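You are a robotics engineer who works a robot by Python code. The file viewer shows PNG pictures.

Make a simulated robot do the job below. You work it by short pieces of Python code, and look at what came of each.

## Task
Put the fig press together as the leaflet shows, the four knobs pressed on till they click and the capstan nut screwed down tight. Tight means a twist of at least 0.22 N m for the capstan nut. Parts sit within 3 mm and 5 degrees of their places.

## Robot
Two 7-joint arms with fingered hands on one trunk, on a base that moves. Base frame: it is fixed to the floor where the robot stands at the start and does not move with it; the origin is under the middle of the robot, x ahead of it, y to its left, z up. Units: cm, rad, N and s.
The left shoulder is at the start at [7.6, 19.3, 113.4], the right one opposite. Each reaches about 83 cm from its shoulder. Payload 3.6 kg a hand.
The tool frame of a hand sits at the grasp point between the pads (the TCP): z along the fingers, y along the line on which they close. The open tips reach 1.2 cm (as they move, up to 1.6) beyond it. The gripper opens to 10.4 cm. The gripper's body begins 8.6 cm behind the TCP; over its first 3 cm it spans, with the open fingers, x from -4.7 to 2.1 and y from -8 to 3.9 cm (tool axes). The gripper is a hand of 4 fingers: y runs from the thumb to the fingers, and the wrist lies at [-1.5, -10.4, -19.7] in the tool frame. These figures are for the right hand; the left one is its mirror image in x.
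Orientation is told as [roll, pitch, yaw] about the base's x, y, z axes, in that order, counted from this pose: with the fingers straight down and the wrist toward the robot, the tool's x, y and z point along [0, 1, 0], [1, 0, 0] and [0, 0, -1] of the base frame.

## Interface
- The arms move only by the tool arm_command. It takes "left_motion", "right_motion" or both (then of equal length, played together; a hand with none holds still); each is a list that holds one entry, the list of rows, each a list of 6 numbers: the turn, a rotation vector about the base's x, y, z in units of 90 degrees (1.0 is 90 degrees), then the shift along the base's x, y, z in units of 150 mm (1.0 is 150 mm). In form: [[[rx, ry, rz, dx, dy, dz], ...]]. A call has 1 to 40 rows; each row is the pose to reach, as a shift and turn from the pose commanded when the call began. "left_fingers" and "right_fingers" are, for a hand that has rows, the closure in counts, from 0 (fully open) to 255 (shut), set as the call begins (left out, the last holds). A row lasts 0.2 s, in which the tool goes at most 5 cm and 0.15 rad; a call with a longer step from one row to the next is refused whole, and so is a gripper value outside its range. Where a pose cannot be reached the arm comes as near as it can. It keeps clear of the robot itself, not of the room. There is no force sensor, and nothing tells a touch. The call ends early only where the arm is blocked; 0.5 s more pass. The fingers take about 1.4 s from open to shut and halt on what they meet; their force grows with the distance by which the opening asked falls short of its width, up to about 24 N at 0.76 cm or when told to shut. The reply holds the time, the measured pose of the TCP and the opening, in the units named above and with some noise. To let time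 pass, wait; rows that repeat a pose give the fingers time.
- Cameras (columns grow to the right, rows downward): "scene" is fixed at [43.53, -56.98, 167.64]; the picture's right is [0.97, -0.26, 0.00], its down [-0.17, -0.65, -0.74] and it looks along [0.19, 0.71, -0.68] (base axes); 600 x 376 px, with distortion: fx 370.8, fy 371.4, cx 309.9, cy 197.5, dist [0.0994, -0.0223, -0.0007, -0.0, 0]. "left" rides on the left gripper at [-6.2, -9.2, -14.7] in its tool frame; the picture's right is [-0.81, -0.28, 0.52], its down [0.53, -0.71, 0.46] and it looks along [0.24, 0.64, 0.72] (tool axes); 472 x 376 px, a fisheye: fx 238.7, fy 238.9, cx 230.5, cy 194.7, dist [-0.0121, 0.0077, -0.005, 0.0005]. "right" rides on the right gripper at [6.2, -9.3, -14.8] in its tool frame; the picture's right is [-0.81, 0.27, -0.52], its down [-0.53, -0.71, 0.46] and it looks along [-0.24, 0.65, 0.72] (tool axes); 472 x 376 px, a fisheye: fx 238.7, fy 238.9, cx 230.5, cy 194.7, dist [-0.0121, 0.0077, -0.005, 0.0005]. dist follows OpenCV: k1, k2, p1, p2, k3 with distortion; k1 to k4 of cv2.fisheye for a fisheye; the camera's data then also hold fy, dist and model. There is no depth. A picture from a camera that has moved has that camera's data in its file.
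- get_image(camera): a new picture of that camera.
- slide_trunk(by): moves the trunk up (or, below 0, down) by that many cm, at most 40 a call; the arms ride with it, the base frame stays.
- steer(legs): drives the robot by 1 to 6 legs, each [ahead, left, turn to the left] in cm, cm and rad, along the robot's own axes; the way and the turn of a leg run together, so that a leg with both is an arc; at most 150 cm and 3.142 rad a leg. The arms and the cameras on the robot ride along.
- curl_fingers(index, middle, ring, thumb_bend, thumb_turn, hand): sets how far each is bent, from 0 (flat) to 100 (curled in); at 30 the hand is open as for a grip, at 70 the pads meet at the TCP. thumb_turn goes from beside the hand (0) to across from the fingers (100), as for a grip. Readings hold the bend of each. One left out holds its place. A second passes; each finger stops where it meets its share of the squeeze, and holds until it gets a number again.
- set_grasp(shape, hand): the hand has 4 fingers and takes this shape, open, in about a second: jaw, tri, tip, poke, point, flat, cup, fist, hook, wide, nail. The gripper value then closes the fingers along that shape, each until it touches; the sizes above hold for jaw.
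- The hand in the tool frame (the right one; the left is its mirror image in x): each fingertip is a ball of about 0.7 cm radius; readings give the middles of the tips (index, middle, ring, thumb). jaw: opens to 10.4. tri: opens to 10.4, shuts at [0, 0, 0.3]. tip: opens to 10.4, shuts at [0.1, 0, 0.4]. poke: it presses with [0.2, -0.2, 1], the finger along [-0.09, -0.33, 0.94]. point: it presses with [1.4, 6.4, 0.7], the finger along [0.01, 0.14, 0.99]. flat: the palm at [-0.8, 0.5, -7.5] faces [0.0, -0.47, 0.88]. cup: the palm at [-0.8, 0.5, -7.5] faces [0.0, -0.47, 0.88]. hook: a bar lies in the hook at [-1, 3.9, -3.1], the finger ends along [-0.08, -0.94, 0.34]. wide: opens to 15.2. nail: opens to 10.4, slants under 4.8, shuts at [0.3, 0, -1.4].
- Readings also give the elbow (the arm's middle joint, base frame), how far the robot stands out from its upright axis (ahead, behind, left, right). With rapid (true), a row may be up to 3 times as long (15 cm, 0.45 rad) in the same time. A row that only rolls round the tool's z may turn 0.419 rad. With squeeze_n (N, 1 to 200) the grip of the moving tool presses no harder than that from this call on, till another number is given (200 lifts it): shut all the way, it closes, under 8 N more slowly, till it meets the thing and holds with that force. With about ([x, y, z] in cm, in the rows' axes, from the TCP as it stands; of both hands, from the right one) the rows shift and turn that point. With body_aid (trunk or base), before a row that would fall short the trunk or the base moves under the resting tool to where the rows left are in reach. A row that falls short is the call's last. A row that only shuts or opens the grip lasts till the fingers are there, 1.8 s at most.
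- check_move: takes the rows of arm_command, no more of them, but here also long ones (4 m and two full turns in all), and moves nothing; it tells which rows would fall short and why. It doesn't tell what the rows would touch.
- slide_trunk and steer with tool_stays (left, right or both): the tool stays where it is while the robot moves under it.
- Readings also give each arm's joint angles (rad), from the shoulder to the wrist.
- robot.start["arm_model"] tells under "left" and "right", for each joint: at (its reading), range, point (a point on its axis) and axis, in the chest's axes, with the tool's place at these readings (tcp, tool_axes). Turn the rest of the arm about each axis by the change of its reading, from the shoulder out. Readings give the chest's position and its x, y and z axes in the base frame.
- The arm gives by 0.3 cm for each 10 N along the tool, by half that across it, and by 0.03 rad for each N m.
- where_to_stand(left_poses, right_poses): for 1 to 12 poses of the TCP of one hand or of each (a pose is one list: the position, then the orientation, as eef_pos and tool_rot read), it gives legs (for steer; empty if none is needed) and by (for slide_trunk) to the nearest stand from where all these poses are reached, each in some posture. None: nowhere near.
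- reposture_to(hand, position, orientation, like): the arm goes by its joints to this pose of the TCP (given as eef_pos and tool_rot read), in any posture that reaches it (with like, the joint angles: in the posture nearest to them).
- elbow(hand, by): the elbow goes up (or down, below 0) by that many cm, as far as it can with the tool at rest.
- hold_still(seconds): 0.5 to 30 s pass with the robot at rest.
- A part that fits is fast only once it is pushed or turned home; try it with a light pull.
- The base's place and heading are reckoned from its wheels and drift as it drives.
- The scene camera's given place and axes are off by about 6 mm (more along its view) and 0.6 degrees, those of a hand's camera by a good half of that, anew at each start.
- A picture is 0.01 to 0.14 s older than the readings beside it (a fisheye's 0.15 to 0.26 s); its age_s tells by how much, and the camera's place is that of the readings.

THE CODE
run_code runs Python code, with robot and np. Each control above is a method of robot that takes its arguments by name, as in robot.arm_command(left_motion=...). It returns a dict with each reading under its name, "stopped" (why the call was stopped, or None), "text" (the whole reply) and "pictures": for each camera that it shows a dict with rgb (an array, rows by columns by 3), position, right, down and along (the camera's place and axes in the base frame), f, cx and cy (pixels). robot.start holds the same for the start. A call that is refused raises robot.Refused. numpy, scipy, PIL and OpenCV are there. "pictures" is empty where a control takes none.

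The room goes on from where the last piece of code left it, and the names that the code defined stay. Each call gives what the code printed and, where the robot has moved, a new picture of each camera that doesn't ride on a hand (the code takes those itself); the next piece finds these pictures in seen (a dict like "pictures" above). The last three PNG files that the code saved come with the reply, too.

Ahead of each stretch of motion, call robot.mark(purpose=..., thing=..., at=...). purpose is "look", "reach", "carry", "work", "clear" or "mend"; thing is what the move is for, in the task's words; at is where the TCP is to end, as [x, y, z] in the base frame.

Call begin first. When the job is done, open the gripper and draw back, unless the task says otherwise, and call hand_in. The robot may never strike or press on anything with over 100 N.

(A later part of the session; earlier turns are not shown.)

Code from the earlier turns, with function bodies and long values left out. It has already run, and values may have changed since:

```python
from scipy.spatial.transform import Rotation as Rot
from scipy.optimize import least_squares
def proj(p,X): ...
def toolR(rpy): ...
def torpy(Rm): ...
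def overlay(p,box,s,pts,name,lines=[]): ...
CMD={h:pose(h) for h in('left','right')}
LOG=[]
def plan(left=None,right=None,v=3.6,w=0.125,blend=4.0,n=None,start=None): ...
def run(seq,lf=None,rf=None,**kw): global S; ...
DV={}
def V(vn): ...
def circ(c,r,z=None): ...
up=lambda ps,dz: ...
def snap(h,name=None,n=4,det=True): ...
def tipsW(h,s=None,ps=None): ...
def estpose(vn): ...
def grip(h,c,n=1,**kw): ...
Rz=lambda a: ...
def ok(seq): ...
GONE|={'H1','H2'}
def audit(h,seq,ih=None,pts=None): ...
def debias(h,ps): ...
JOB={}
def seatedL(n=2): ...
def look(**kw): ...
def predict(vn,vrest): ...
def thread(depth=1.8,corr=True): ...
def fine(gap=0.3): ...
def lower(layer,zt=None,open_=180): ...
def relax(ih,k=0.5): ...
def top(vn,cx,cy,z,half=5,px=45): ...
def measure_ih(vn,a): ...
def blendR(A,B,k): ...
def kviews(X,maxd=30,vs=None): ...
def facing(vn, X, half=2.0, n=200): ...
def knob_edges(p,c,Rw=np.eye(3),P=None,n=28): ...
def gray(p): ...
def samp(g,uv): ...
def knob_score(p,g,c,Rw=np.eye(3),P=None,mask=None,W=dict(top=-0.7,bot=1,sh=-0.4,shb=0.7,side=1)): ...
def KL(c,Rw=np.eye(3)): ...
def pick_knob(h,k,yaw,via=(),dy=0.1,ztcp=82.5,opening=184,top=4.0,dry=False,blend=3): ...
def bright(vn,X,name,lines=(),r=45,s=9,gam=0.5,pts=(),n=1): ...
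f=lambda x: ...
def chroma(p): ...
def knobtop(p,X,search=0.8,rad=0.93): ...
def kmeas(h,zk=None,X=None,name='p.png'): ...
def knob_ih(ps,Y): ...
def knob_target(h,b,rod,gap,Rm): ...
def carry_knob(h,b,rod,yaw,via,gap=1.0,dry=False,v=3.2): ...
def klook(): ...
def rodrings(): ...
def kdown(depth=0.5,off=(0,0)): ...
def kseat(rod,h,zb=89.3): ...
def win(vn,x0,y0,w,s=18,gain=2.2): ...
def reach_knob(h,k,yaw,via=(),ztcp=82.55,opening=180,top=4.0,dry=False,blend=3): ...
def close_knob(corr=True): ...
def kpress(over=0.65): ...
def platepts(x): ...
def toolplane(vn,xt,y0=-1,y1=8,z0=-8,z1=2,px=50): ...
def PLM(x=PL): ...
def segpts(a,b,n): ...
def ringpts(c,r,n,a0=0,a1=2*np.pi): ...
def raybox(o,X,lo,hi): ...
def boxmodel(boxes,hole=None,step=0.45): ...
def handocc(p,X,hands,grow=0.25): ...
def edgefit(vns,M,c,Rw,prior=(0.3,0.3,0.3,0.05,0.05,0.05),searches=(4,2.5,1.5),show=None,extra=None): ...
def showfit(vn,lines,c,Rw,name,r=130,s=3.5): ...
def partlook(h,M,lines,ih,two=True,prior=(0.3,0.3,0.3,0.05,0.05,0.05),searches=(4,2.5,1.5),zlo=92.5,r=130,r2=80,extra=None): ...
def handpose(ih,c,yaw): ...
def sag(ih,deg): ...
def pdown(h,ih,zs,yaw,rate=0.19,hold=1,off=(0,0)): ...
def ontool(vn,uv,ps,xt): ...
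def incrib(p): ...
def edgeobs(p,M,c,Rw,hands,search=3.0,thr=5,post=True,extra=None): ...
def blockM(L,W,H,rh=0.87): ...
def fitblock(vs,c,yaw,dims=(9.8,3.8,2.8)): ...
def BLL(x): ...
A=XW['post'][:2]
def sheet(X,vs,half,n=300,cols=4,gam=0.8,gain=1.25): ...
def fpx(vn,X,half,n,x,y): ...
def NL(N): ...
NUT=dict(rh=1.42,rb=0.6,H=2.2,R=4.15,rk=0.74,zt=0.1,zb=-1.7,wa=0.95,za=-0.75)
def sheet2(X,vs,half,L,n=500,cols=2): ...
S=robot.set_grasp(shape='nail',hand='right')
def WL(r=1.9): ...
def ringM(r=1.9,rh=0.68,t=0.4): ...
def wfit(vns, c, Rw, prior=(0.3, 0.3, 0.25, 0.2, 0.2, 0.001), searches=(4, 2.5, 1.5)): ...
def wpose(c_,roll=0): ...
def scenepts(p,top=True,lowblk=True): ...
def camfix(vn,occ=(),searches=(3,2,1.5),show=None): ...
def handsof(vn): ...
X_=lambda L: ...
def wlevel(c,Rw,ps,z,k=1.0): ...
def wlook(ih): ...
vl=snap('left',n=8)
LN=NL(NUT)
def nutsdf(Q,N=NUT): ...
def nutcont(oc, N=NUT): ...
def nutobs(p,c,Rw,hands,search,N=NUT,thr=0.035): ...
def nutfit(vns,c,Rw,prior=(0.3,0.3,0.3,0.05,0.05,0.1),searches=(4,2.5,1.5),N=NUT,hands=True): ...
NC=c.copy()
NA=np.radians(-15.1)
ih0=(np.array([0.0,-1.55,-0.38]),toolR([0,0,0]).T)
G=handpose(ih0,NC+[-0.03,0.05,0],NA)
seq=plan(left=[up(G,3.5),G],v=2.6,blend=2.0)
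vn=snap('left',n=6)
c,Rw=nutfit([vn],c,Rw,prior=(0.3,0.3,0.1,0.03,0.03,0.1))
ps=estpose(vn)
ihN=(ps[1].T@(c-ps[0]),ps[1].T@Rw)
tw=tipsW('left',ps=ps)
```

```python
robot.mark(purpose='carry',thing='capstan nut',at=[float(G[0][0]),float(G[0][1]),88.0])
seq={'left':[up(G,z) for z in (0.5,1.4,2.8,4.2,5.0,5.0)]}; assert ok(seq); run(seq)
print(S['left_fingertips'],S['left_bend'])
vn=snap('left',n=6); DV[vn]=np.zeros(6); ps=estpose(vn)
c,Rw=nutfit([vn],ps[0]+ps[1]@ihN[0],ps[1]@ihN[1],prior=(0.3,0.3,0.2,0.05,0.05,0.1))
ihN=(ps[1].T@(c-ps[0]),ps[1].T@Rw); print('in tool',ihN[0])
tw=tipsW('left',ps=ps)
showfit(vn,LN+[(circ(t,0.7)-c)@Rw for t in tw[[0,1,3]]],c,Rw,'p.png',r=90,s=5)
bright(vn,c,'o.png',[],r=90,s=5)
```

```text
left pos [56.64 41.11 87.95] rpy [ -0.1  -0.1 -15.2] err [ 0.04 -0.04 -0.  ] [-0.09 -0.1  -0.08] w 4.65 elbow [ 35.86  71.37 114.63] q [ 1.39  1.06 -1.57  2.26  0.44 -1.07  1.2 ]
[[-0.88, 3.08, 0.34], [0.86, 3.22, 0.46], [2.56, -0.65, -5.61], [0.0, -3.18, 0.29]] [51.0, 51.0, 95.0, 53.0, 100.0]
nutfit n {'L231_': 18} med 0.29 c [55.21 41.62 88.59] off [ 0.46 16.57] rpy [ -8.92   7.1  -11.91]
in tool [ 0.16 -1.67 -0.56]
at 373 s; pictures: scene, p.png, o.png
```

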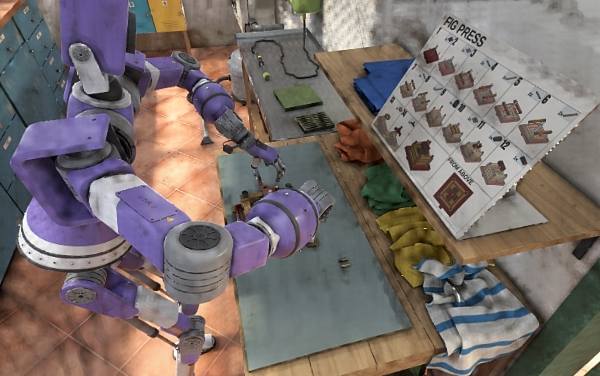

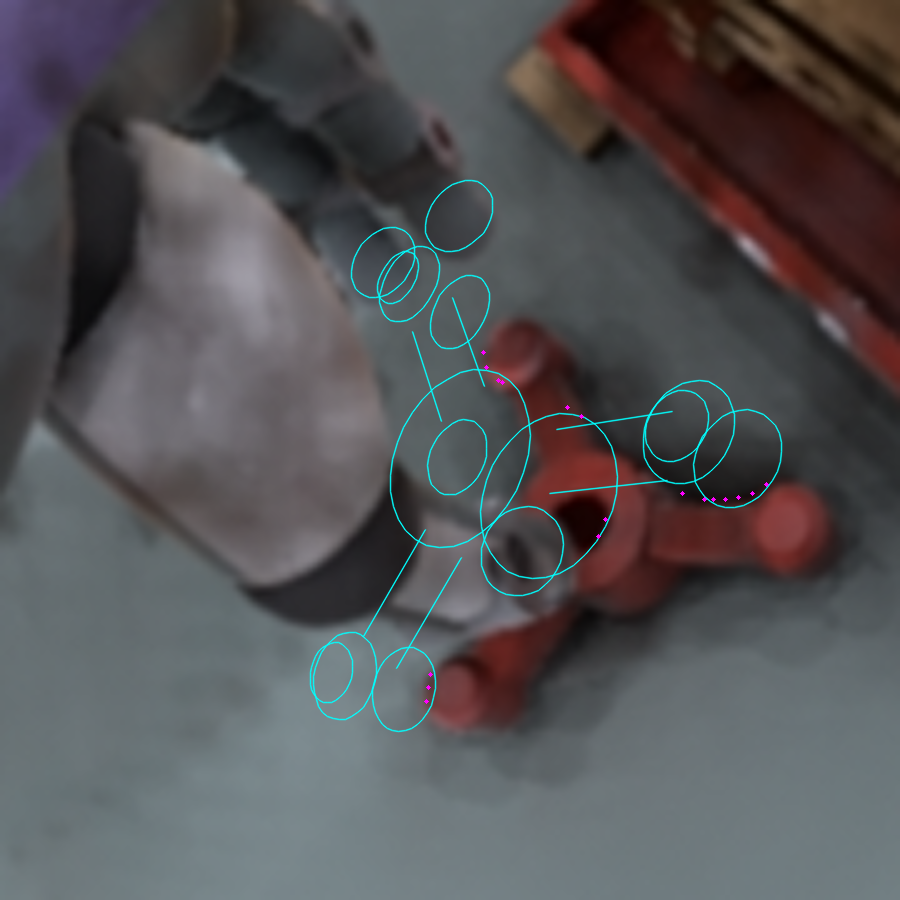

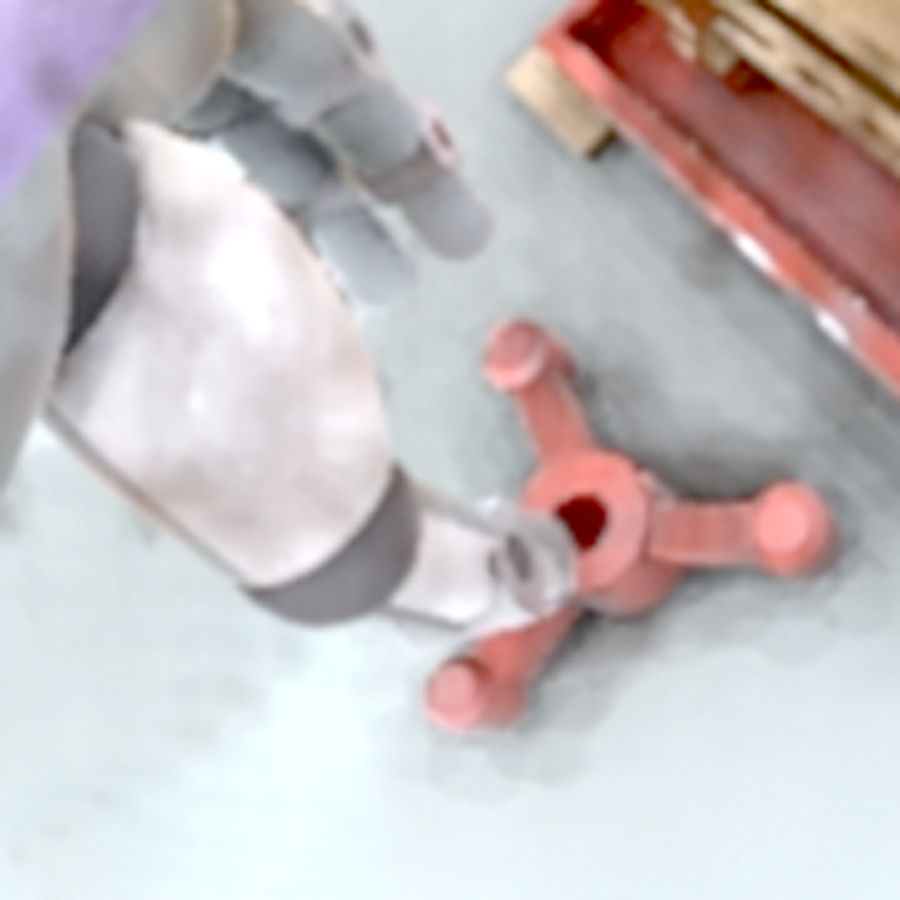

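```python
c,Rw=nutfit([vn],[55.25,41.6,83.33],Rz(np.radians(-18)),prior=(0.4,0.4,0.05,0.005,0.005,0.15),searches=(7,4,2.5,1.5),hands=False)
c,Rw=nutfit([vn],c,Rw,prior=(0.4,0.4,0.05,0.005,0.005,0.15),searches=(2.5,1.5))
showfit(vn,LN,c,Rw,'p.png',r=60,s=8)
v16=snap('left',n=16); DV[v16]=np.zeros(6)
bright(v16,c,'o.png',[],r=60,s=8)
# earlier grips: asked counts are not logged, so list width and tips
for cm,s_ in LOG[-60:]:
    print(round(s_['time_s']),s_['left_shape'],s_['left_width'],s_['left_bend'],'|',s_['right_shape'],s_['right_width'],s_['right_bend'])
```

```text
nutfit n {'L231_': 112} med 0.46 c [55.54 41.74 83.67] off [ 0.79 16.7 ] rpy [ -0.04   0.04 -14.17]
nutfit n {'L231_': 106} med 0.48 c [55.54 41.75 83.68] off [ 0.79 16.71] rpy [ -0.09   0.12 -14.18]
253 tri 3.09 [58.0, 58.0, 95.0, 58.0, 100.0] | tri 0.0 [70.0, 72.0, 100.0, 74.0, 100.0]
254 tri 3.09 [58.0, 58.0, 95.0, 58.0, 100.0] | tri 0.0 [70.0, 72.0, 100.0, 73.0, 100.0]
257 tri 3.09 [58.0, 58.0, 95.0, 58.0, 100.0] | tri 2.94 [58.0, 58.0, 95.0, 58.0, 100.0]
260 tri 3.09 [58.0, 58.0, 95.0, 58.0, 100.0] | tri 1.45 [66.0, 64.0, 100.0, 63.0, 100.0]
262 tri 3.09 [58.0, 58.0, 95.0, 58.0, 100.0] | tri 1.3 [66.0, 65.0, 96.0, 65.0, 100.0]
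264 tri 3.09 [58.0, 58.0, 95.0, 58.0, 100.0] | tri 1.29 [66.0, 65.0, 96.0, 65.0, 100.0]
265 tri 3.09 [58.0, 58.0, 95.0, 58.0, 100.0] | tri 1.22 [69.0, 67.0, 100.0, 64.0, 100.0]
268 tri 3.09 [58.0, 58.0, 95.0, 58.0, 100.0] | tri 0.86 [68.0, 68.0, 96.0, 67.0, 100.0]
271 tri 3.09 [58.0, 58.0, 95.0, 58.0, 100.0] | tri 2.96 [58.0, 58.0, 95.0, 59.0, 100.0]
273 tri 3.09 [58.0, 58.0, 95.0, 58.0, 100.0] | tri 1.7 [65.0, 66.0, 99.0, 63.0, 100.0]
277 tri 3.09 [58.0, 58.0, 95.0, 58.0, 100.0] | tri 1.56 [65.0, 66.0, 100.0, 64.0, 100.0]
278 tri 3.09 [58.0, 58.0, 95.0, 58.0, 100.0] | tri 1.56 [65.0, 66.0, 100.0, 64.0, 100.0]
280 tri 3.09 [58.0, 58.0, 95.0, 58.0, 100.0] | tri 1.29 [67.0, 68.0, 100.0, 65.0, 100.0]
282 tri 3.09 [58.0, 58.0, 95.0, 58.0, 100.0] | tri 1.09 [67.0, 68.0, 96.0, 66.0, 100.0]
286 tri 3.09 [58.0, 58.0, 95.0, 58.0, 100.0] | tri 4.84 [51.0, 51.0, 95.0, 52.0, 100.0]
287 tri 1.39 [67.0, 65.0, 99.0, 64.0, 100.0] | tri 4.84 [51.0, 51.0, 95.0, 52.0, 100.0]
290 tri 1.22 [65.0, 65.0, 96.0, 64.0, 100.0] | tri 4.84 [51.0, 51.0, 95.0, 52.0, 100.0]
291 tri 1.22 [65.0, 65.0, 96.0, 64.0, 100.0] | tri 4.84 [51.0, 51.0, 95.0, 52.0, 100.0]
293 tri 1.26 [69.0, 67.0, 100.0, 64.0, 100.0] | tri 4.84 [51.0, 51.0, 95.0, 52.0, 100.0]
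295 tri 0.93 [67.0, 68.0, 95.0, 66.0, 100.0] | tri 4.84 [51.0, 51.0, 95.0, 52.0, 100.0]
298 tri 4.87 [51.0, 52.0, 95.0, 50.0, 100.0] | tri 4.86 [51.0, 51.0, 95.0, 52.0, 100.0]
300 tri 4.87 [51.0, 52.0, 95.0, 50.0, 100.0] | tri 3.28 [57.0, 57.0, 99.0, 57.0, 100.0]
301 tri 4.87 [51.0, 52.0, 95.0, 50.0, 100.0] | tri 3.32 [57.0, 57.0, 100.0, 57.0, 100.0]
303 tri 4.87 [51.0, 52.0, 95.0, 50.0, 100.0] | tri 3.27 [57.0, 57.0, 100.0, 57.0, 100.0]
306 tri 4.87 [51.0, 52.0, 95.0, 50.0, 100.0] | tri 3.27 [57.0, 57.0, 100.0, 57.0, 100.0]
308 tri 4.87 [51.0, 52.0, 95.0, 50.0, 100.0] | tri 3.27 [57.0, 57.0, 100.0, 57.0, 100.0]
310 tri 4.87 [51.0, 52.0, 95.0, 50.0, 100.0] | tri 3.27 [57.0, 57.0, 100.0, 57.0, 100.0]
312 tri 4.87 [51.0, 52.0, 95.0, 50.0, 100.0] | tri 3.28 [57.0, 57.0, 100.0, 58.0, 100.0]
313 tri 4.87 [51.0, 52.0, 95.0, 50.0, 100.0] | tri 4.57 [52.0, 52.0, 100.0, 52.0, 100.0]
315 tri 4.87 [51.0, 52.0, 95.0, 50.0, 100.0] | tri 4.54 [52.0, 53.0, 95.0, 53.0, 100.0]
318 tri 4.87 [51.0, 52.0, 95.0, 50.0, 100.0] | tri 4.91 [51.0, 51.0, 95.0, 51.0, 100.0]
320 tri 4.87 [51.0, 52.0, 95.0, 50.0, 100.0] | tri 3.26 [58.0, 58.0, 100.0, 56.0, 100.0]
324 tri 4.87 [51.0, 52.0, 95.0, 50.0, 100.0] | tri 3.24 [58.0, 58.0, 100.0, 57.0, 100.0]
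325 tri 4.87 [51.0, 52.0, 95.0, 50.0, 100.0] | tri 3.25 [58.0, 59.0, 100.0, 57.0, 100.0]
327 tri 4.87 [51.0, 52.0, 95.0, 50.0, 100.0] | tri 3.25 [58.0, 59.0, 100.0, 57.0, 100.0]
328 tri 4.87 [51.0, 52.0, 95.0, 50.0, 100.0] | tri 4.86 [51.0, 51.0, 96.0, 51.0, 100.0]
331 tri 4.98 [51.0, 51.0, 95.0, 50.0, 100.0] | tri 4.9 [51.0, 51.0, 95.0, 51.0, 100.0]
334 tri 3.38 [56.0, 57.0, 100.0, 57.0, 100.0] | tri 4.9 [51.0, 51.0, 95.0, 51.0, 100.0]
337 tri 3.36 [57.0, 57.0, 100.0, 57.0, 100.0] | tri 4.9 [51.0, 51.0, 95.0, 51.0, 100.0]
340 tri 3.43 [58.0, 57.0, 100.0, 58.0, 100.0] | tri 4.9 [51.0, 51.0, 95.0, 51.0, 100.0]
341 tri 3.39 [57.0, 57.0, 100.0, 57.0, 100.0] | tri 4.9 [51.0, 51.0, 95.0, 51.0, 100.0]
343 tri 3.39 [57.0, 57.0, 100.0, 57.0, 100.0] | tri 4.9 [51.0, 51.0, 95.0, 51.0, 100.0]
344 tri 3.39 [57.0, 58.0, 100.0, 57.0, 100.0] | tri 4.9 [51.0, 51.0, 95.0, 51.0, 100.0]
346 tri 5.12 [50.0, 51.0, 95.0, 50.0, 100.0] | tri 4.9 [51.0, 51.0, 95.0, 51.0, 100.0]
347 tri 5.08 [50.0, 50.0, 95.0, 50.0, 100.0] | tri 4.9 [51.0, 51.0, 95.0, 51.0, 100.0]
351 tri 6.74 [43.0, 43.0, 95.0, 45.0, 99.0] | nail 4.73 [60.0, 93.0, 95.0, 39.0, 100.0]
353 tri 6.74 [43.0, 43.0, 95.0, 45.0, 99.0] | nail 4.73 [61.0, 93.0, 95.0, 39.0, 100.0]
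353 tri 6.74 [43.0, 43.0, 95.0, 45.0, 99.0] | nail 4.77 [60.0, 93.0, 95.0, 39.0, 100.0]
355 tri 6.74 [43.0, 43.0, 95.0, 45.0, 99.0] | nail 3.08 [70.0, 94.0, 96.0, 50.0, 100.0]
356 tri 6.74 [43.0, 43.0, 95.0, 45.0, 99.0] | nail 3.01 [70.0, 100.0, 100.0, 50.0, 100.0]
360 tri 6.74 [43.0, 43.0, 95.0, 45.0, 99.0] | nail 2.96 [70.0, 100.0, 100.0, 50.0, 100.0]
361 tri 6.74 [43.0, 43.0, 95.0, 45.0, 99.0] | nail 2.96 [70.0, 100.0, 100.0, 50.0, 100.0]
362 tri 6.74 [43.0, 43.0, 95.0, 45.0, 99.0] | nail 2.94 [70.0, 100.0, 100.0, 50.0, 100.0]
364 tri 6.74 [43.0, 43.0, 95.0, 45.0, 99.0] | nail 2.94 [70.0, 100.0, 100.0, 50.0, 100.0]
365 tri 6.74 [43.0, 43.0, 95.0, 45.0, 99.0] | nail 5.26 [56.0, 93.0, 95.0, 38.0, 100.0]
368 tri 6.74 [43.0, 43.0, 95.0, 45.0, 99.0] | nail 5.26 [56.0, 93.0, 95.0, 38.0, 100.0]
370 tri 6.74 [43.0, 43.0, 95.0, 45.0, 99.0] | nail 5.26 [56.0, 93.0, 95.0, 38.0, 100.0]
371 tri 5.4 [47.0, 49.0, 99.0, 50.0, 100.0] | nail 5.26 [56.0, 93.0, 95.0, 38.0, 100.0]
372 tri 4.81 [48.0, 53.0, 100.0, 54.0, 100.0] | nail 5.26 [56.0, 93.0, 95.0, 38.0, 100.0]
373 tri 4.65 [51.0, 51.0, 95.0, 53.0, 100.0] | nail 5.26 [56.0, 93.0, 95.0, 38.0, 100.0]
at 373 s; pictures: p.png, o.png
```

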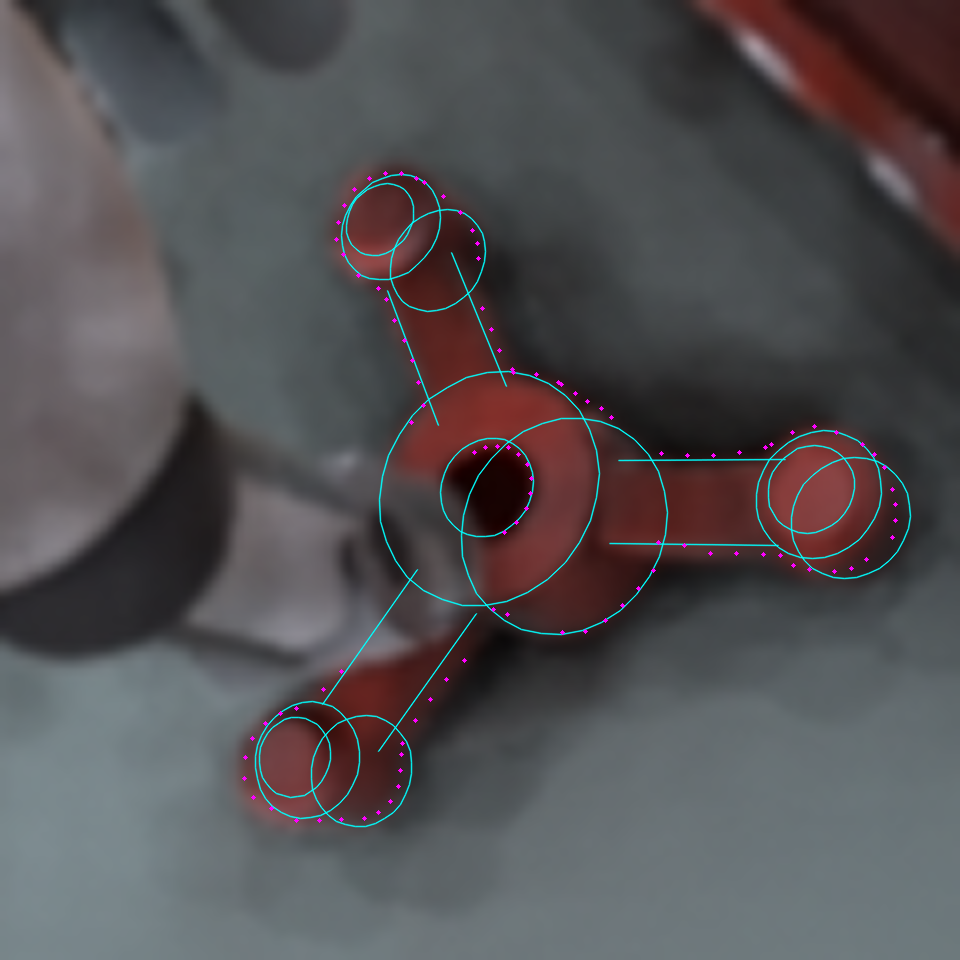

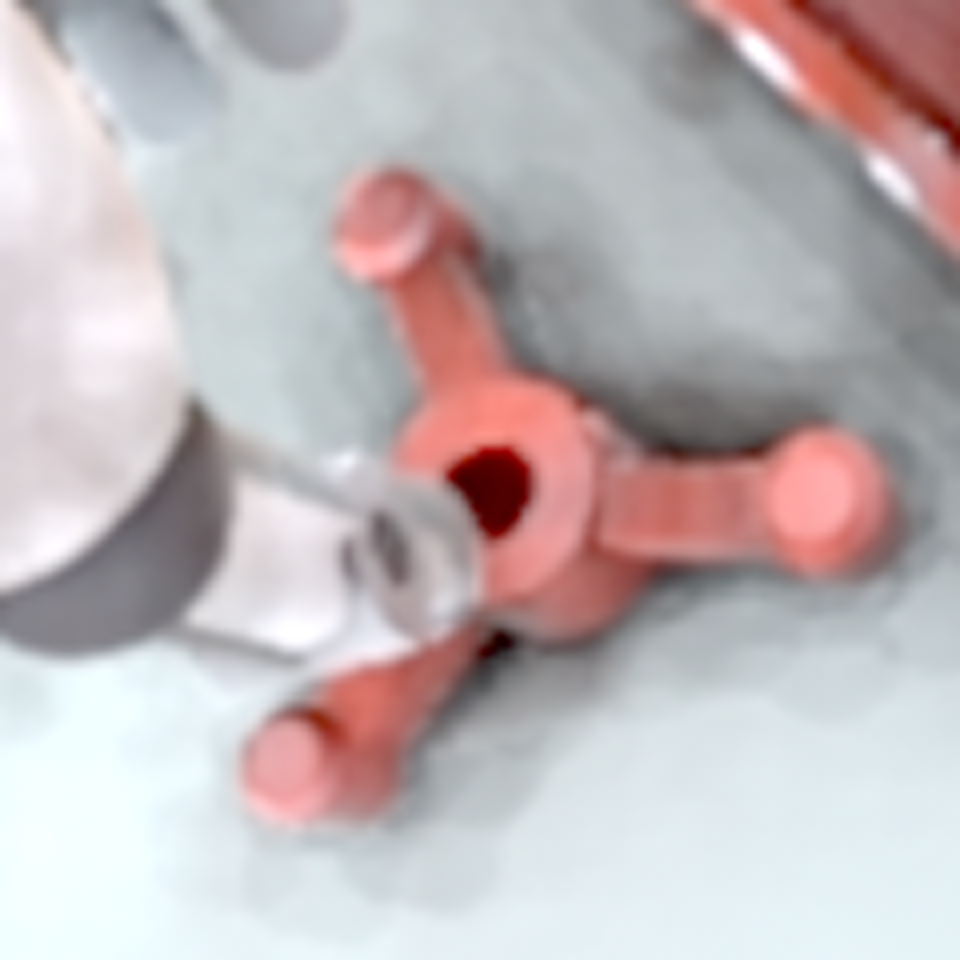

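```python
def nutfit(vns,c,Rw,prior=(0.3,0.3,0.3,0.05,0.05,0.1),searches=(4,2.5,1.5),N=NUT,hands=True,quiet=False):
    Ps={v:V(v) for v in vns}; H={v:(handsof(v) if hands else []) for v in vns}; x=np.zeros(7); c0,R0=np.array(c,float),Rw.copy()
    pose_=lambda x:(c0+x[:3],Rot.from_rotvec(x[3:6]).as_matrix()@R0)
    for s_ in searches:
        c,Rw=pose_(x); OB={v:nutobs(Ps[v],c,Rw,H[v],s_,N) for v in vns}
        A_={v:[np.array([o[k] for o in OB[v]]) for k in range(4)] for v in vns if len(OB[v])>3}
        SG={}
        for v,a in A_.items():   # outward sign of each normal, for the colour-bleed offset
            X=c+a[0]@Rw.T; g=np.stack([(nutsdf(a[0]+e*0.03,N)-nutsdf(a[0]-e*0.03,N)) for e in np.eye(3)],1); g/=np.linalg.norm(g,axis=1)[:,None]+1e-9
            SG[v]=np.sign(((proj(Ps[v],X+0.1*g@Rw.T)-proj(Ps[v],X))*a[2]).sum(1))*(np.hypot(a[0][:,0],a[0][:,1])>0.8)
        def f(x):
            c,Rw=pose_(x); r=np.concatenate([(((proj(Ps[v],c+a[0]@Rw.T)-a[1])*a[2]).sum(1)+x[6]*SG[v])*a[3]/0.6 for v,a in A_.items()])
            return np.r_[x[:6]/prior,x[6]/0.5,np.sign(r)*np.sqrt(np.log1p(r*r))*0.7]
        o=least_squares(f,x,x_scale=[.1,.1,.1,.01,.01,.01,.3]); x=o.x
    c,Rw=pose_(x)
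    if not quiet: print('nutfit n',{v:len(OB[v]) for v in vns},'med',np.median(np.abs(o.fun[7:])).round(2),'bleed',x[6].round(2),'c',c,'off',c[:2]-A,'rpy',Rot.from_matrix(Rw).as_euler('xyz',degrees=True))
    JOB['eobs']=OB; JOB['cost']=o.cost/len(o.fun); return c,Rw
for v_,c0,a0 in((vl,[55.14,41.5,83.33],-15),('L228_',[55.0,41.6,83.33],-15),(v16,[55.5,41.7,83.33],-14)):
    for sz in(0.03,0.5): nutfit([v_],c0,Rz(np.radians(a0)),prior=(0.4,0.4,sz,0.005,0.005,0.15))
camfix(v16); 
for sz in(0.5,0.03): c,Rw=nutfit([v16],[55.5,41.7,83.33],Rz(np.radians(-14)),prior=(0.4,0.4,sz,0.005,0.005,0.15))
print(estpose(v16)[0],CMD['left'][0])
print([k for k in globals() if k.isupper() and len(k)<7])
L=[np.array([[40,y,z],[70,y,z]])[0]+np.linspace(0,1,30)[:,None]*[30,0,0] for y,z in((36.0,83.0),(36.5,83.0),(36.0,81.2))]
overlay(V(vl),(230,130,472,340),4,[],'p.png',L)
```

```text
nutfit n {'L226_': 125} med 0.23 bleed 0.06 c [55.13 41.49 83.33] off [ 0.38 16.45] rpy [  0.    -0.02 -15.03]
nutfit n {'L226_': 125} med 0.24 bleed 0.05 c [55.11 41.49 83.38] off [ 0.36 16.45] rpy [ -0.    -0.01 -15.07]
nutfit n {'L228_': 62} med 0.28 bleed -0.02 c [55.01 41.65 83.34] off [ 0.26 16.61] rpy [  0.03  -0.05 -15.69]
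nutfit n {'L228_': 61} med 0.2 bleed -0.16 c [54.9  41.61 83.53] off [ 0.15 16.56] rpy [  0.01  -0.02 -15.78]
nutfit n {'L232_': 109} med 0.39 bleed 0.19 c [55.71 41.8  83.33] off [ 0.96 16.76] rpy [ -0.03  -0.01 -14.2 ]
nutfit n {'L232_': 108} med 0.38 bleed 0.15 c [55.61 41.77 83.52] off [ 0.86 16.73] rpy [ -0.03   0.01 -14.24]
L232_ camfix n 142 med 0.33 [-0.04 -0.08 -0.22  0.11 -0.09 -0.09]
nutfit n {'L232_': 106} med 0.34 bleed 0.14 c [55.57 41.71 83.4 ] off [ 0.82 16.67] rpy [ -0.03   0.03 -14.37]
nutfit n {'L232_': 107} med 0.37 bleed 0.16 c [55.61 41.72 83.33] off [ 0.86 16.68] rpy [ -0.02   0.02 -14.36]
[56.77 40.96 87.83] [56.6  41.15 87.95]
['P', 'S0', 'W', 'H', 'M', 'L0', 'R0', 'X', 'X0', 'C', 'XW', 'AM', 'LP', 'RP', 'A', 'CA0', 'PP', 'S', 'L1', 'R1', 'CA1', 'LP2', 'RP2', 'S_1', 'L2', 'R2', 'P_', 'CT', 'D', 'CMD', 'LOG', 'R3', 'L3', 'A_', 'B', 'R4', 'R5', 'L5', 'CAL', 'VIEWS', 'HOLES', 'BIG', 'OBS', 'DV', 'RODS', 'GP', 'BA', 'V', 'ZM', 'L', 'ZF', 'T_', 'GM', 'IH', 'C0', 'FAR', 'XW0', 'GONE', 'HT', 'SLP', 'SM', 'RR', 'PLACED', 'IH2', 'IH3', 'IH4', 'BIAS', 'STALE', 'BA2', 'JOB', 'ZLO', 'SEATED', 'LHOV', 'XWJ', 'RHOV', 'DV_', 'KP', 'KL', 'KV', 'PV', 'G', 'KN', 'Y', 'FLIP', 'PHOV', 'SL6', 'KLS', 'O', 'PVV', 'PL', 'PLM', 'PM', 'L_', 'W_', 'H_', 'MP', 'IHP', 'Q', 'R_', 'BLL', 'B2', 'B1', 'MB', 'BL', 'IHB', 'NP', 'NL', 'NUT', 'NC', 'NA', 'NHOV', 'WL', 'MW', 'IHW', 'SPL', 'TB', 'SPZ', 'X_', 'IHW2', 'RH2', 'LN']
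at 373 s; pictures: p.png
```

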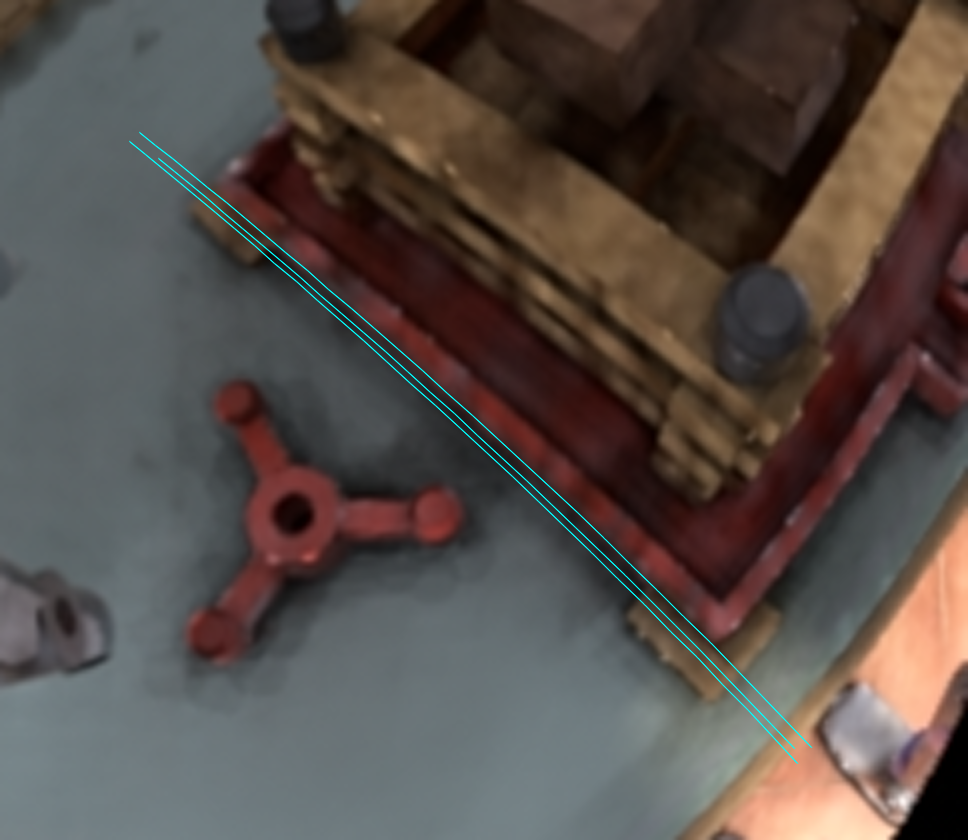

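```python
NC=np.array([55.56,41.82,83.33]); NA=np.radians(-14.3)
ih0=(np.array([0.03,1.65,-0.55]),toolR([0,0,0]).T@Rz(np.radians(60)))
G=handpose(ih0,NC,NA); print(G[0],np.degrees(torpy(G[1])))
seq=plan(left=[up(G,3.4),G],v=1.6,w=0.135,blend=0.8); seq['left']+= [G]
audit('left',seq); print(len(seq['left']),ok(seq))
for p in seq['left']: print(p[0],np.degrees(torpy(p[1]))[2].round(0))
tips=np.array([[-0.79,4.21,0.39],[0.95,4.18,0.4],[-0.02,-4.35,0.24]])
print([ (nutsdf((p[0]+tips@p[1].T-NC)@Rz(NA)).min()-0.7).round(2) for p in seq['left']])
```

```text
[55.08 43.4  82.78] [  0.    0.  -74.3]
left hand [6.0, 5.9, 5.9, 6.0, 6.1, 6.4, 6.7, 7.0, 7.2, 7.4, 7.5, 7.5, 7.5]
13 True
[56.52 41.27 87.86] -18.0
[56.39 41.47 87.7 ] -24.0
[56.23 41.71 87.51] -30.0
[56.07 41.95 87.32] -36.0
[55.9  42.18 87.14] -42.0
[55.74 42.42 86.95] -49.0
[55.58 42.66 86.76] -55.0
[55.42 42.9  86.57] -61.0
[55.26 43.14 86.39] -67.0
[55.1  43.38 86.08] -74.0
[55.08 43.4  83.88] -74.0
[55.08 43.4  82.78] -74.0
[55.08 43.4  82.78] -74.0
[np.float64(3.47), np.float64(3.28), np.float64(3.06), np.float64(2.86), np.float64(2.67), np.float64(2.5), np.float64(2.36), np.float64(2.28), np.float64(2.29), np.float64(1.98), np.float64(0.58), np.float64(0.5), np.float64(0.5)]
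at 373 s; pictures: scene
```

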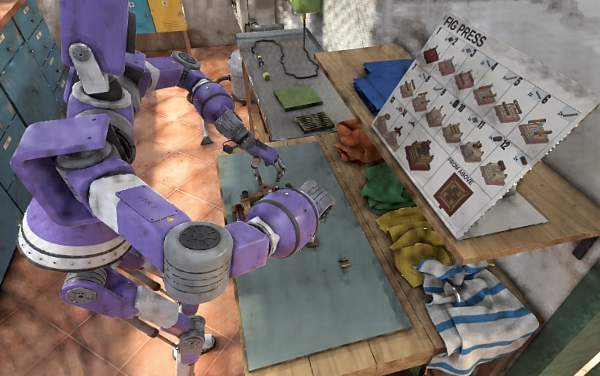

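```python
seq['left']=seq['left'][:10]+[up(G,z) for z in(2.2,1.0,0.2,0,0)]
assert ok(seq)
robot.mark(purpose='mend',thing='capstan nut',at=[float(x) for x in G[0]])
run(seq,lf=88,squeeze_n=200)
vn=snap('left',n=8); DV[vn]=np.zeros(6)
c,Rw=nutfit([vn],NC,Rz(NA),prior=(0.3,0.3,0.1,0.005,0.005,0.1))
ps=estpose(vn); print('in tool',ps[1].T@(c-ps[0]),S['left_fingertips'])
tw=tipsW('left',ps=ps)
showfit(vn,LN+[(circ(t,0.7)-c)@Rw for t in tw[[0,1,3]]],c,Rw,'p.png',r=90,s=5)
bright(vn,c,'o.png',[],r=90,s=5)
print((tw-c)@Rw@Rz(np.radians(120)))
```

```text
left pos [55.17 43.29 82.85] rpy [ -0.1   0.1 -74.3] err [ 0.09 -0.11  0.07] [ 0.08  0.14 -0.01] w 7.02 elbow [ 36.25  71.64 117.05] q [ 1.58  1.09 -1.84  1.87  1.68 -0.52 -0.74]
nutfit n {'L233_': 48} med 0.34 bleed 0.26 c [55.43 42.   83.29] off [ 0.68 16.96] rpy [  0.    -0.02 -12.9 ]
in tool [ 0.    1.34 -0.49] [[-0.84, 4.13, 0.38], [0.94, 4.06, 0.42], [2.56, -0.65, -5.61], [0.06, -4.22, 0.29]]
[[-2.76  0.92 -0.87]
 [-2.74 -0.86 -0.92]
 [ 1.92 -2.63  5.12]
 [ 5.56 -0.2  -0.77]]
at 377 s; pictures: scene, p.png, o.png
```

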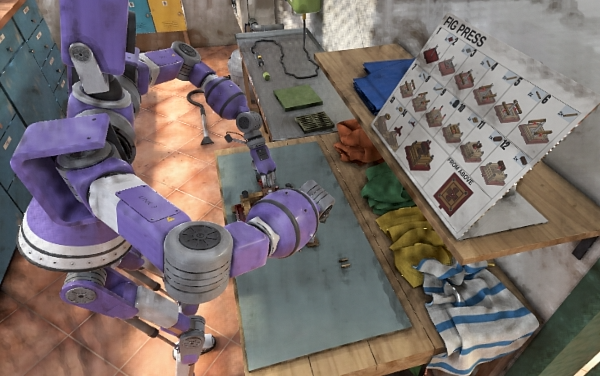

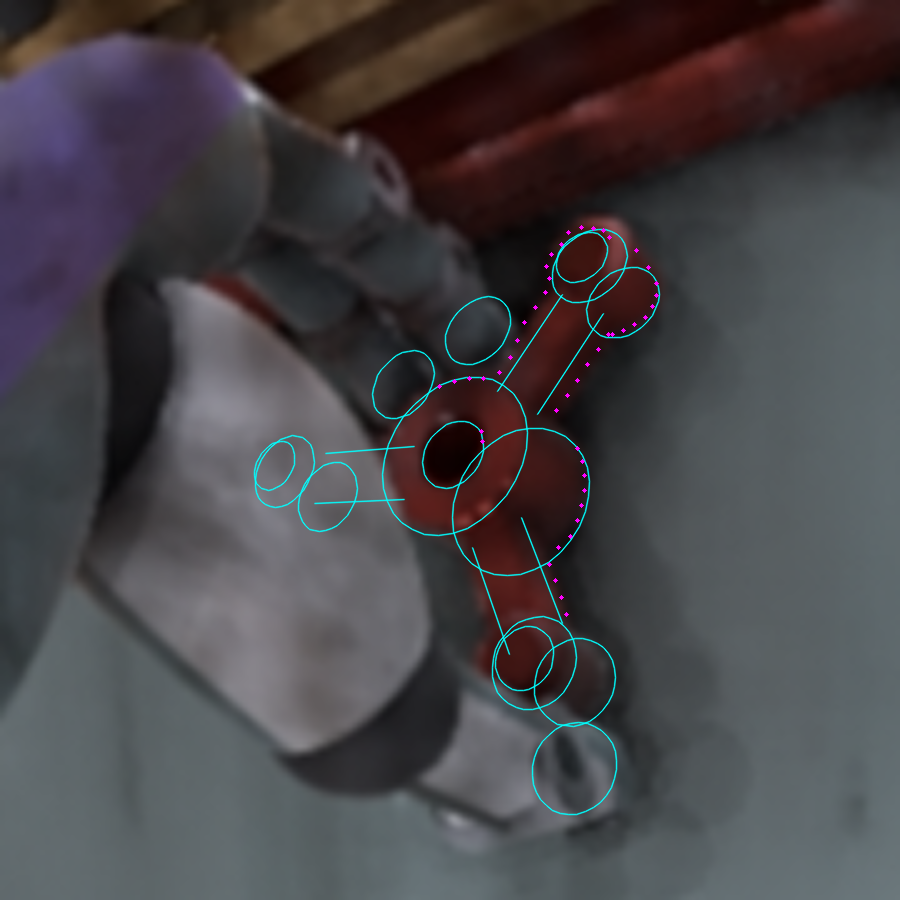

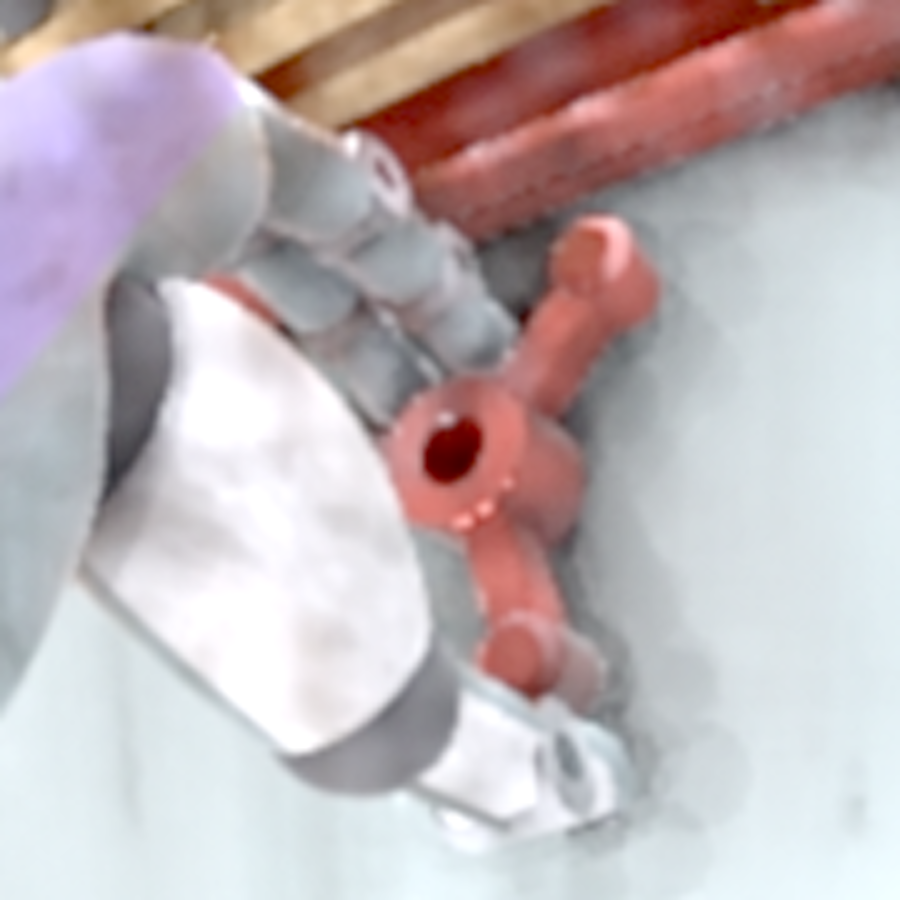

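```python
robot.mark(purpose='reach',thing='capstan nut',at=[float(x) for x in G[0]])
grip('left',146,n=1,squeeze_n=18)
print(S['left_fingertips'],S['left_bend'])
vn=snap('left',n=8); DV[vn]=np.zeros(6)
c,Rw=nutfit([vn],c+Rz(NA-np.pi/3)@[0.25,0,0],Rw,prior=(0.3,0.3,0.1,0.03,0.03,0.1))
ps=estpose(vn); ihN=(ps[1].T@(c-ps[0]),ps[1].T@Rw); print('in tool',ihN[0])
tw=tipsW('left',ps=ps)
showfit(vn,LN+[(circ(t,0.7)-c)@Rw for t in tw[[0,1,3]]],c,Rw,'p.png',r=90,s=5)
bright(vn,c,'o.png',[],r=90,s=5)
print((tw-c)@Rw@Rz(np.radians(120)))
```

```text
left pos [55.15 43.32 82.83] rpy [ -0.1   0.1 -74.3] err [ 0.07 -0.08  0.05] [ 0.08  0.14 -0.01] w 5.18 elbow [ 36.25  71.64 117.05] q [ 1.58  1.09 -1.84  1.87  1.68 -0.52 -0.74]
[[-0.79, 3.13, 0.42], [0.9, 3.23, 0.39], [2.57, -0.76, -6.12], [0.01, -3.58, 0.34]] [50.0, 51.0, 99.0, 49.0, 100.0]
nutfit n {'L234_': 42} med 0.25 bleed 0.2 c [55.52 41.8  83.31] off [ 0.78 16.75] rpy [ -0.31  -0.32 -12.29]
in tool [ 0.05  1.6  -0.53]
[[-1.49  0.9  -0.96]
 [-1.65 -0.79 -0.94]
 [ 2.21 -2.64  5.6 ]
 [ 5.19 -0.15 -0.82]]
at 378 s; pictures: scene, p.png, o.png
```

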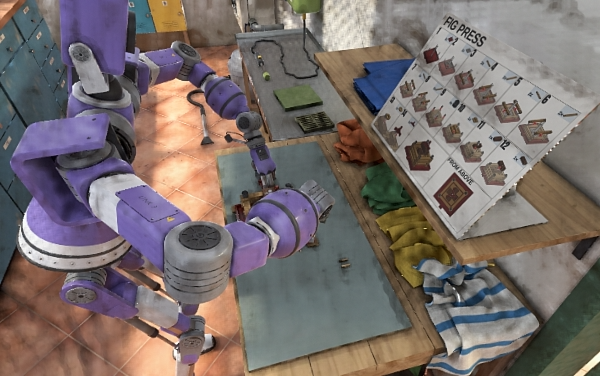

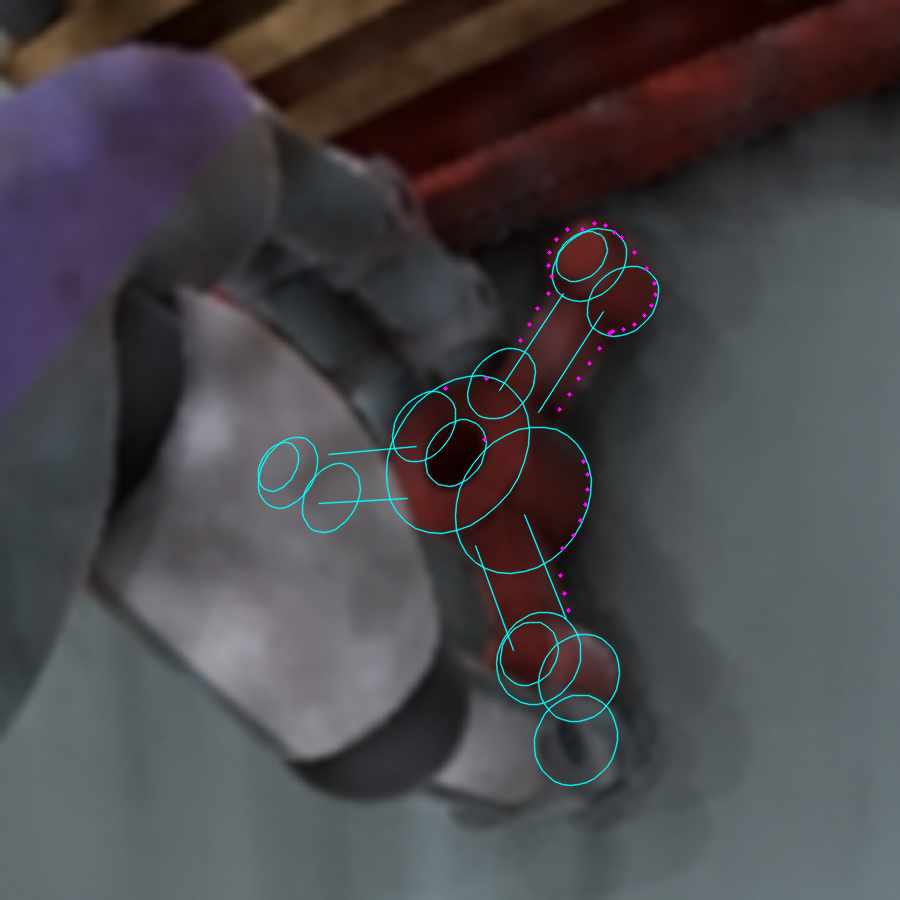

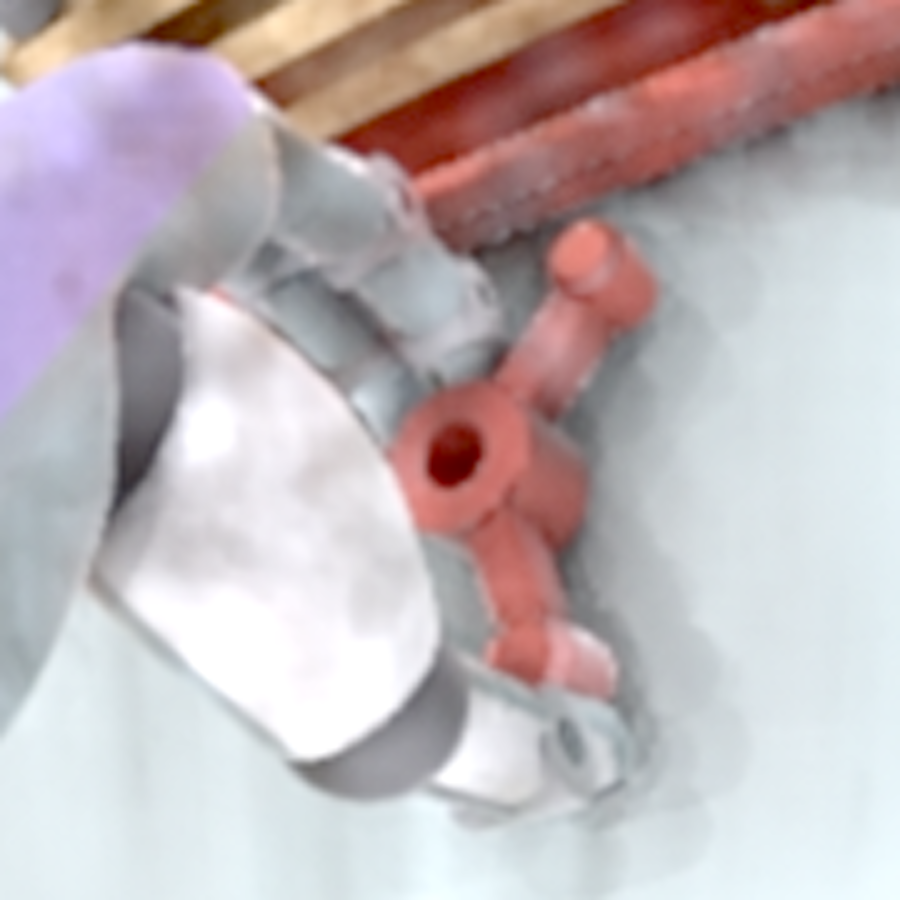

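```python
robot.mark(purpose='carry',thing='capstan nut',at=[float(G[0][0]),float(G[0][1]),88.0])
seq={'left':[up(G,z) for z in (0.5,1.4,2.8,4.2,5.0,5.0)]}; assert ok(seq); run(seq)
print(S['left_fingertips'],S['left_bend'])
vn=snap('left',n=8); DV[vn]=np.zeros(6); ps=estpose(vn)
c,Rw=nutfit([vn],ps[0]+ps[1]@ihN[0],ps[1]@ihN[1],prior=(0.3,0.3,0.2,0.05,0.05,0.1))
ihN=(ps[1].T@(c-ps[0]),ps[1].T@Rw); print('in tool',ihN[0])
tw=tipsW('left',ps=ps)
showfit(vn,LN+[(circ(t,0.7)-c)@Rw for t in tw[[0,1,3]]],c,Rw,'p.png',r=90,s=5)
bright(vn,c,'o.png',[],r=90,s=5)
```

```text
left pos [55.1  43.56 87.91] rpy [ -0.1   0.1 -74.3] err [0.02 0.16 0.13] [0.09 0.09 0.04] w 5.11 elbow [ 35.3   72.76 119.45] q [ 1.7   1.16 -1.83  1.98  1.68 -0.61 -0.66]
[[-0.79, 3.13, 0.42], [0.9, 3.23, 0.39], [2.52, -0.49, -6.45], [0.01, -3.58, 0.34]] [50.0, 51.0, 100.0, 49.0, 100.0]
nutfit n {'L235_': 41} med 0.29 bleed 0.22 c [55.73 41.98 88.32] off [ 0.98 16.94] rpy [ -0.88  -1.84 -12.08]
in tool [ 0.17  1.54 -0.49]
at 379 s; pictures: scene, p.png, o.png
```

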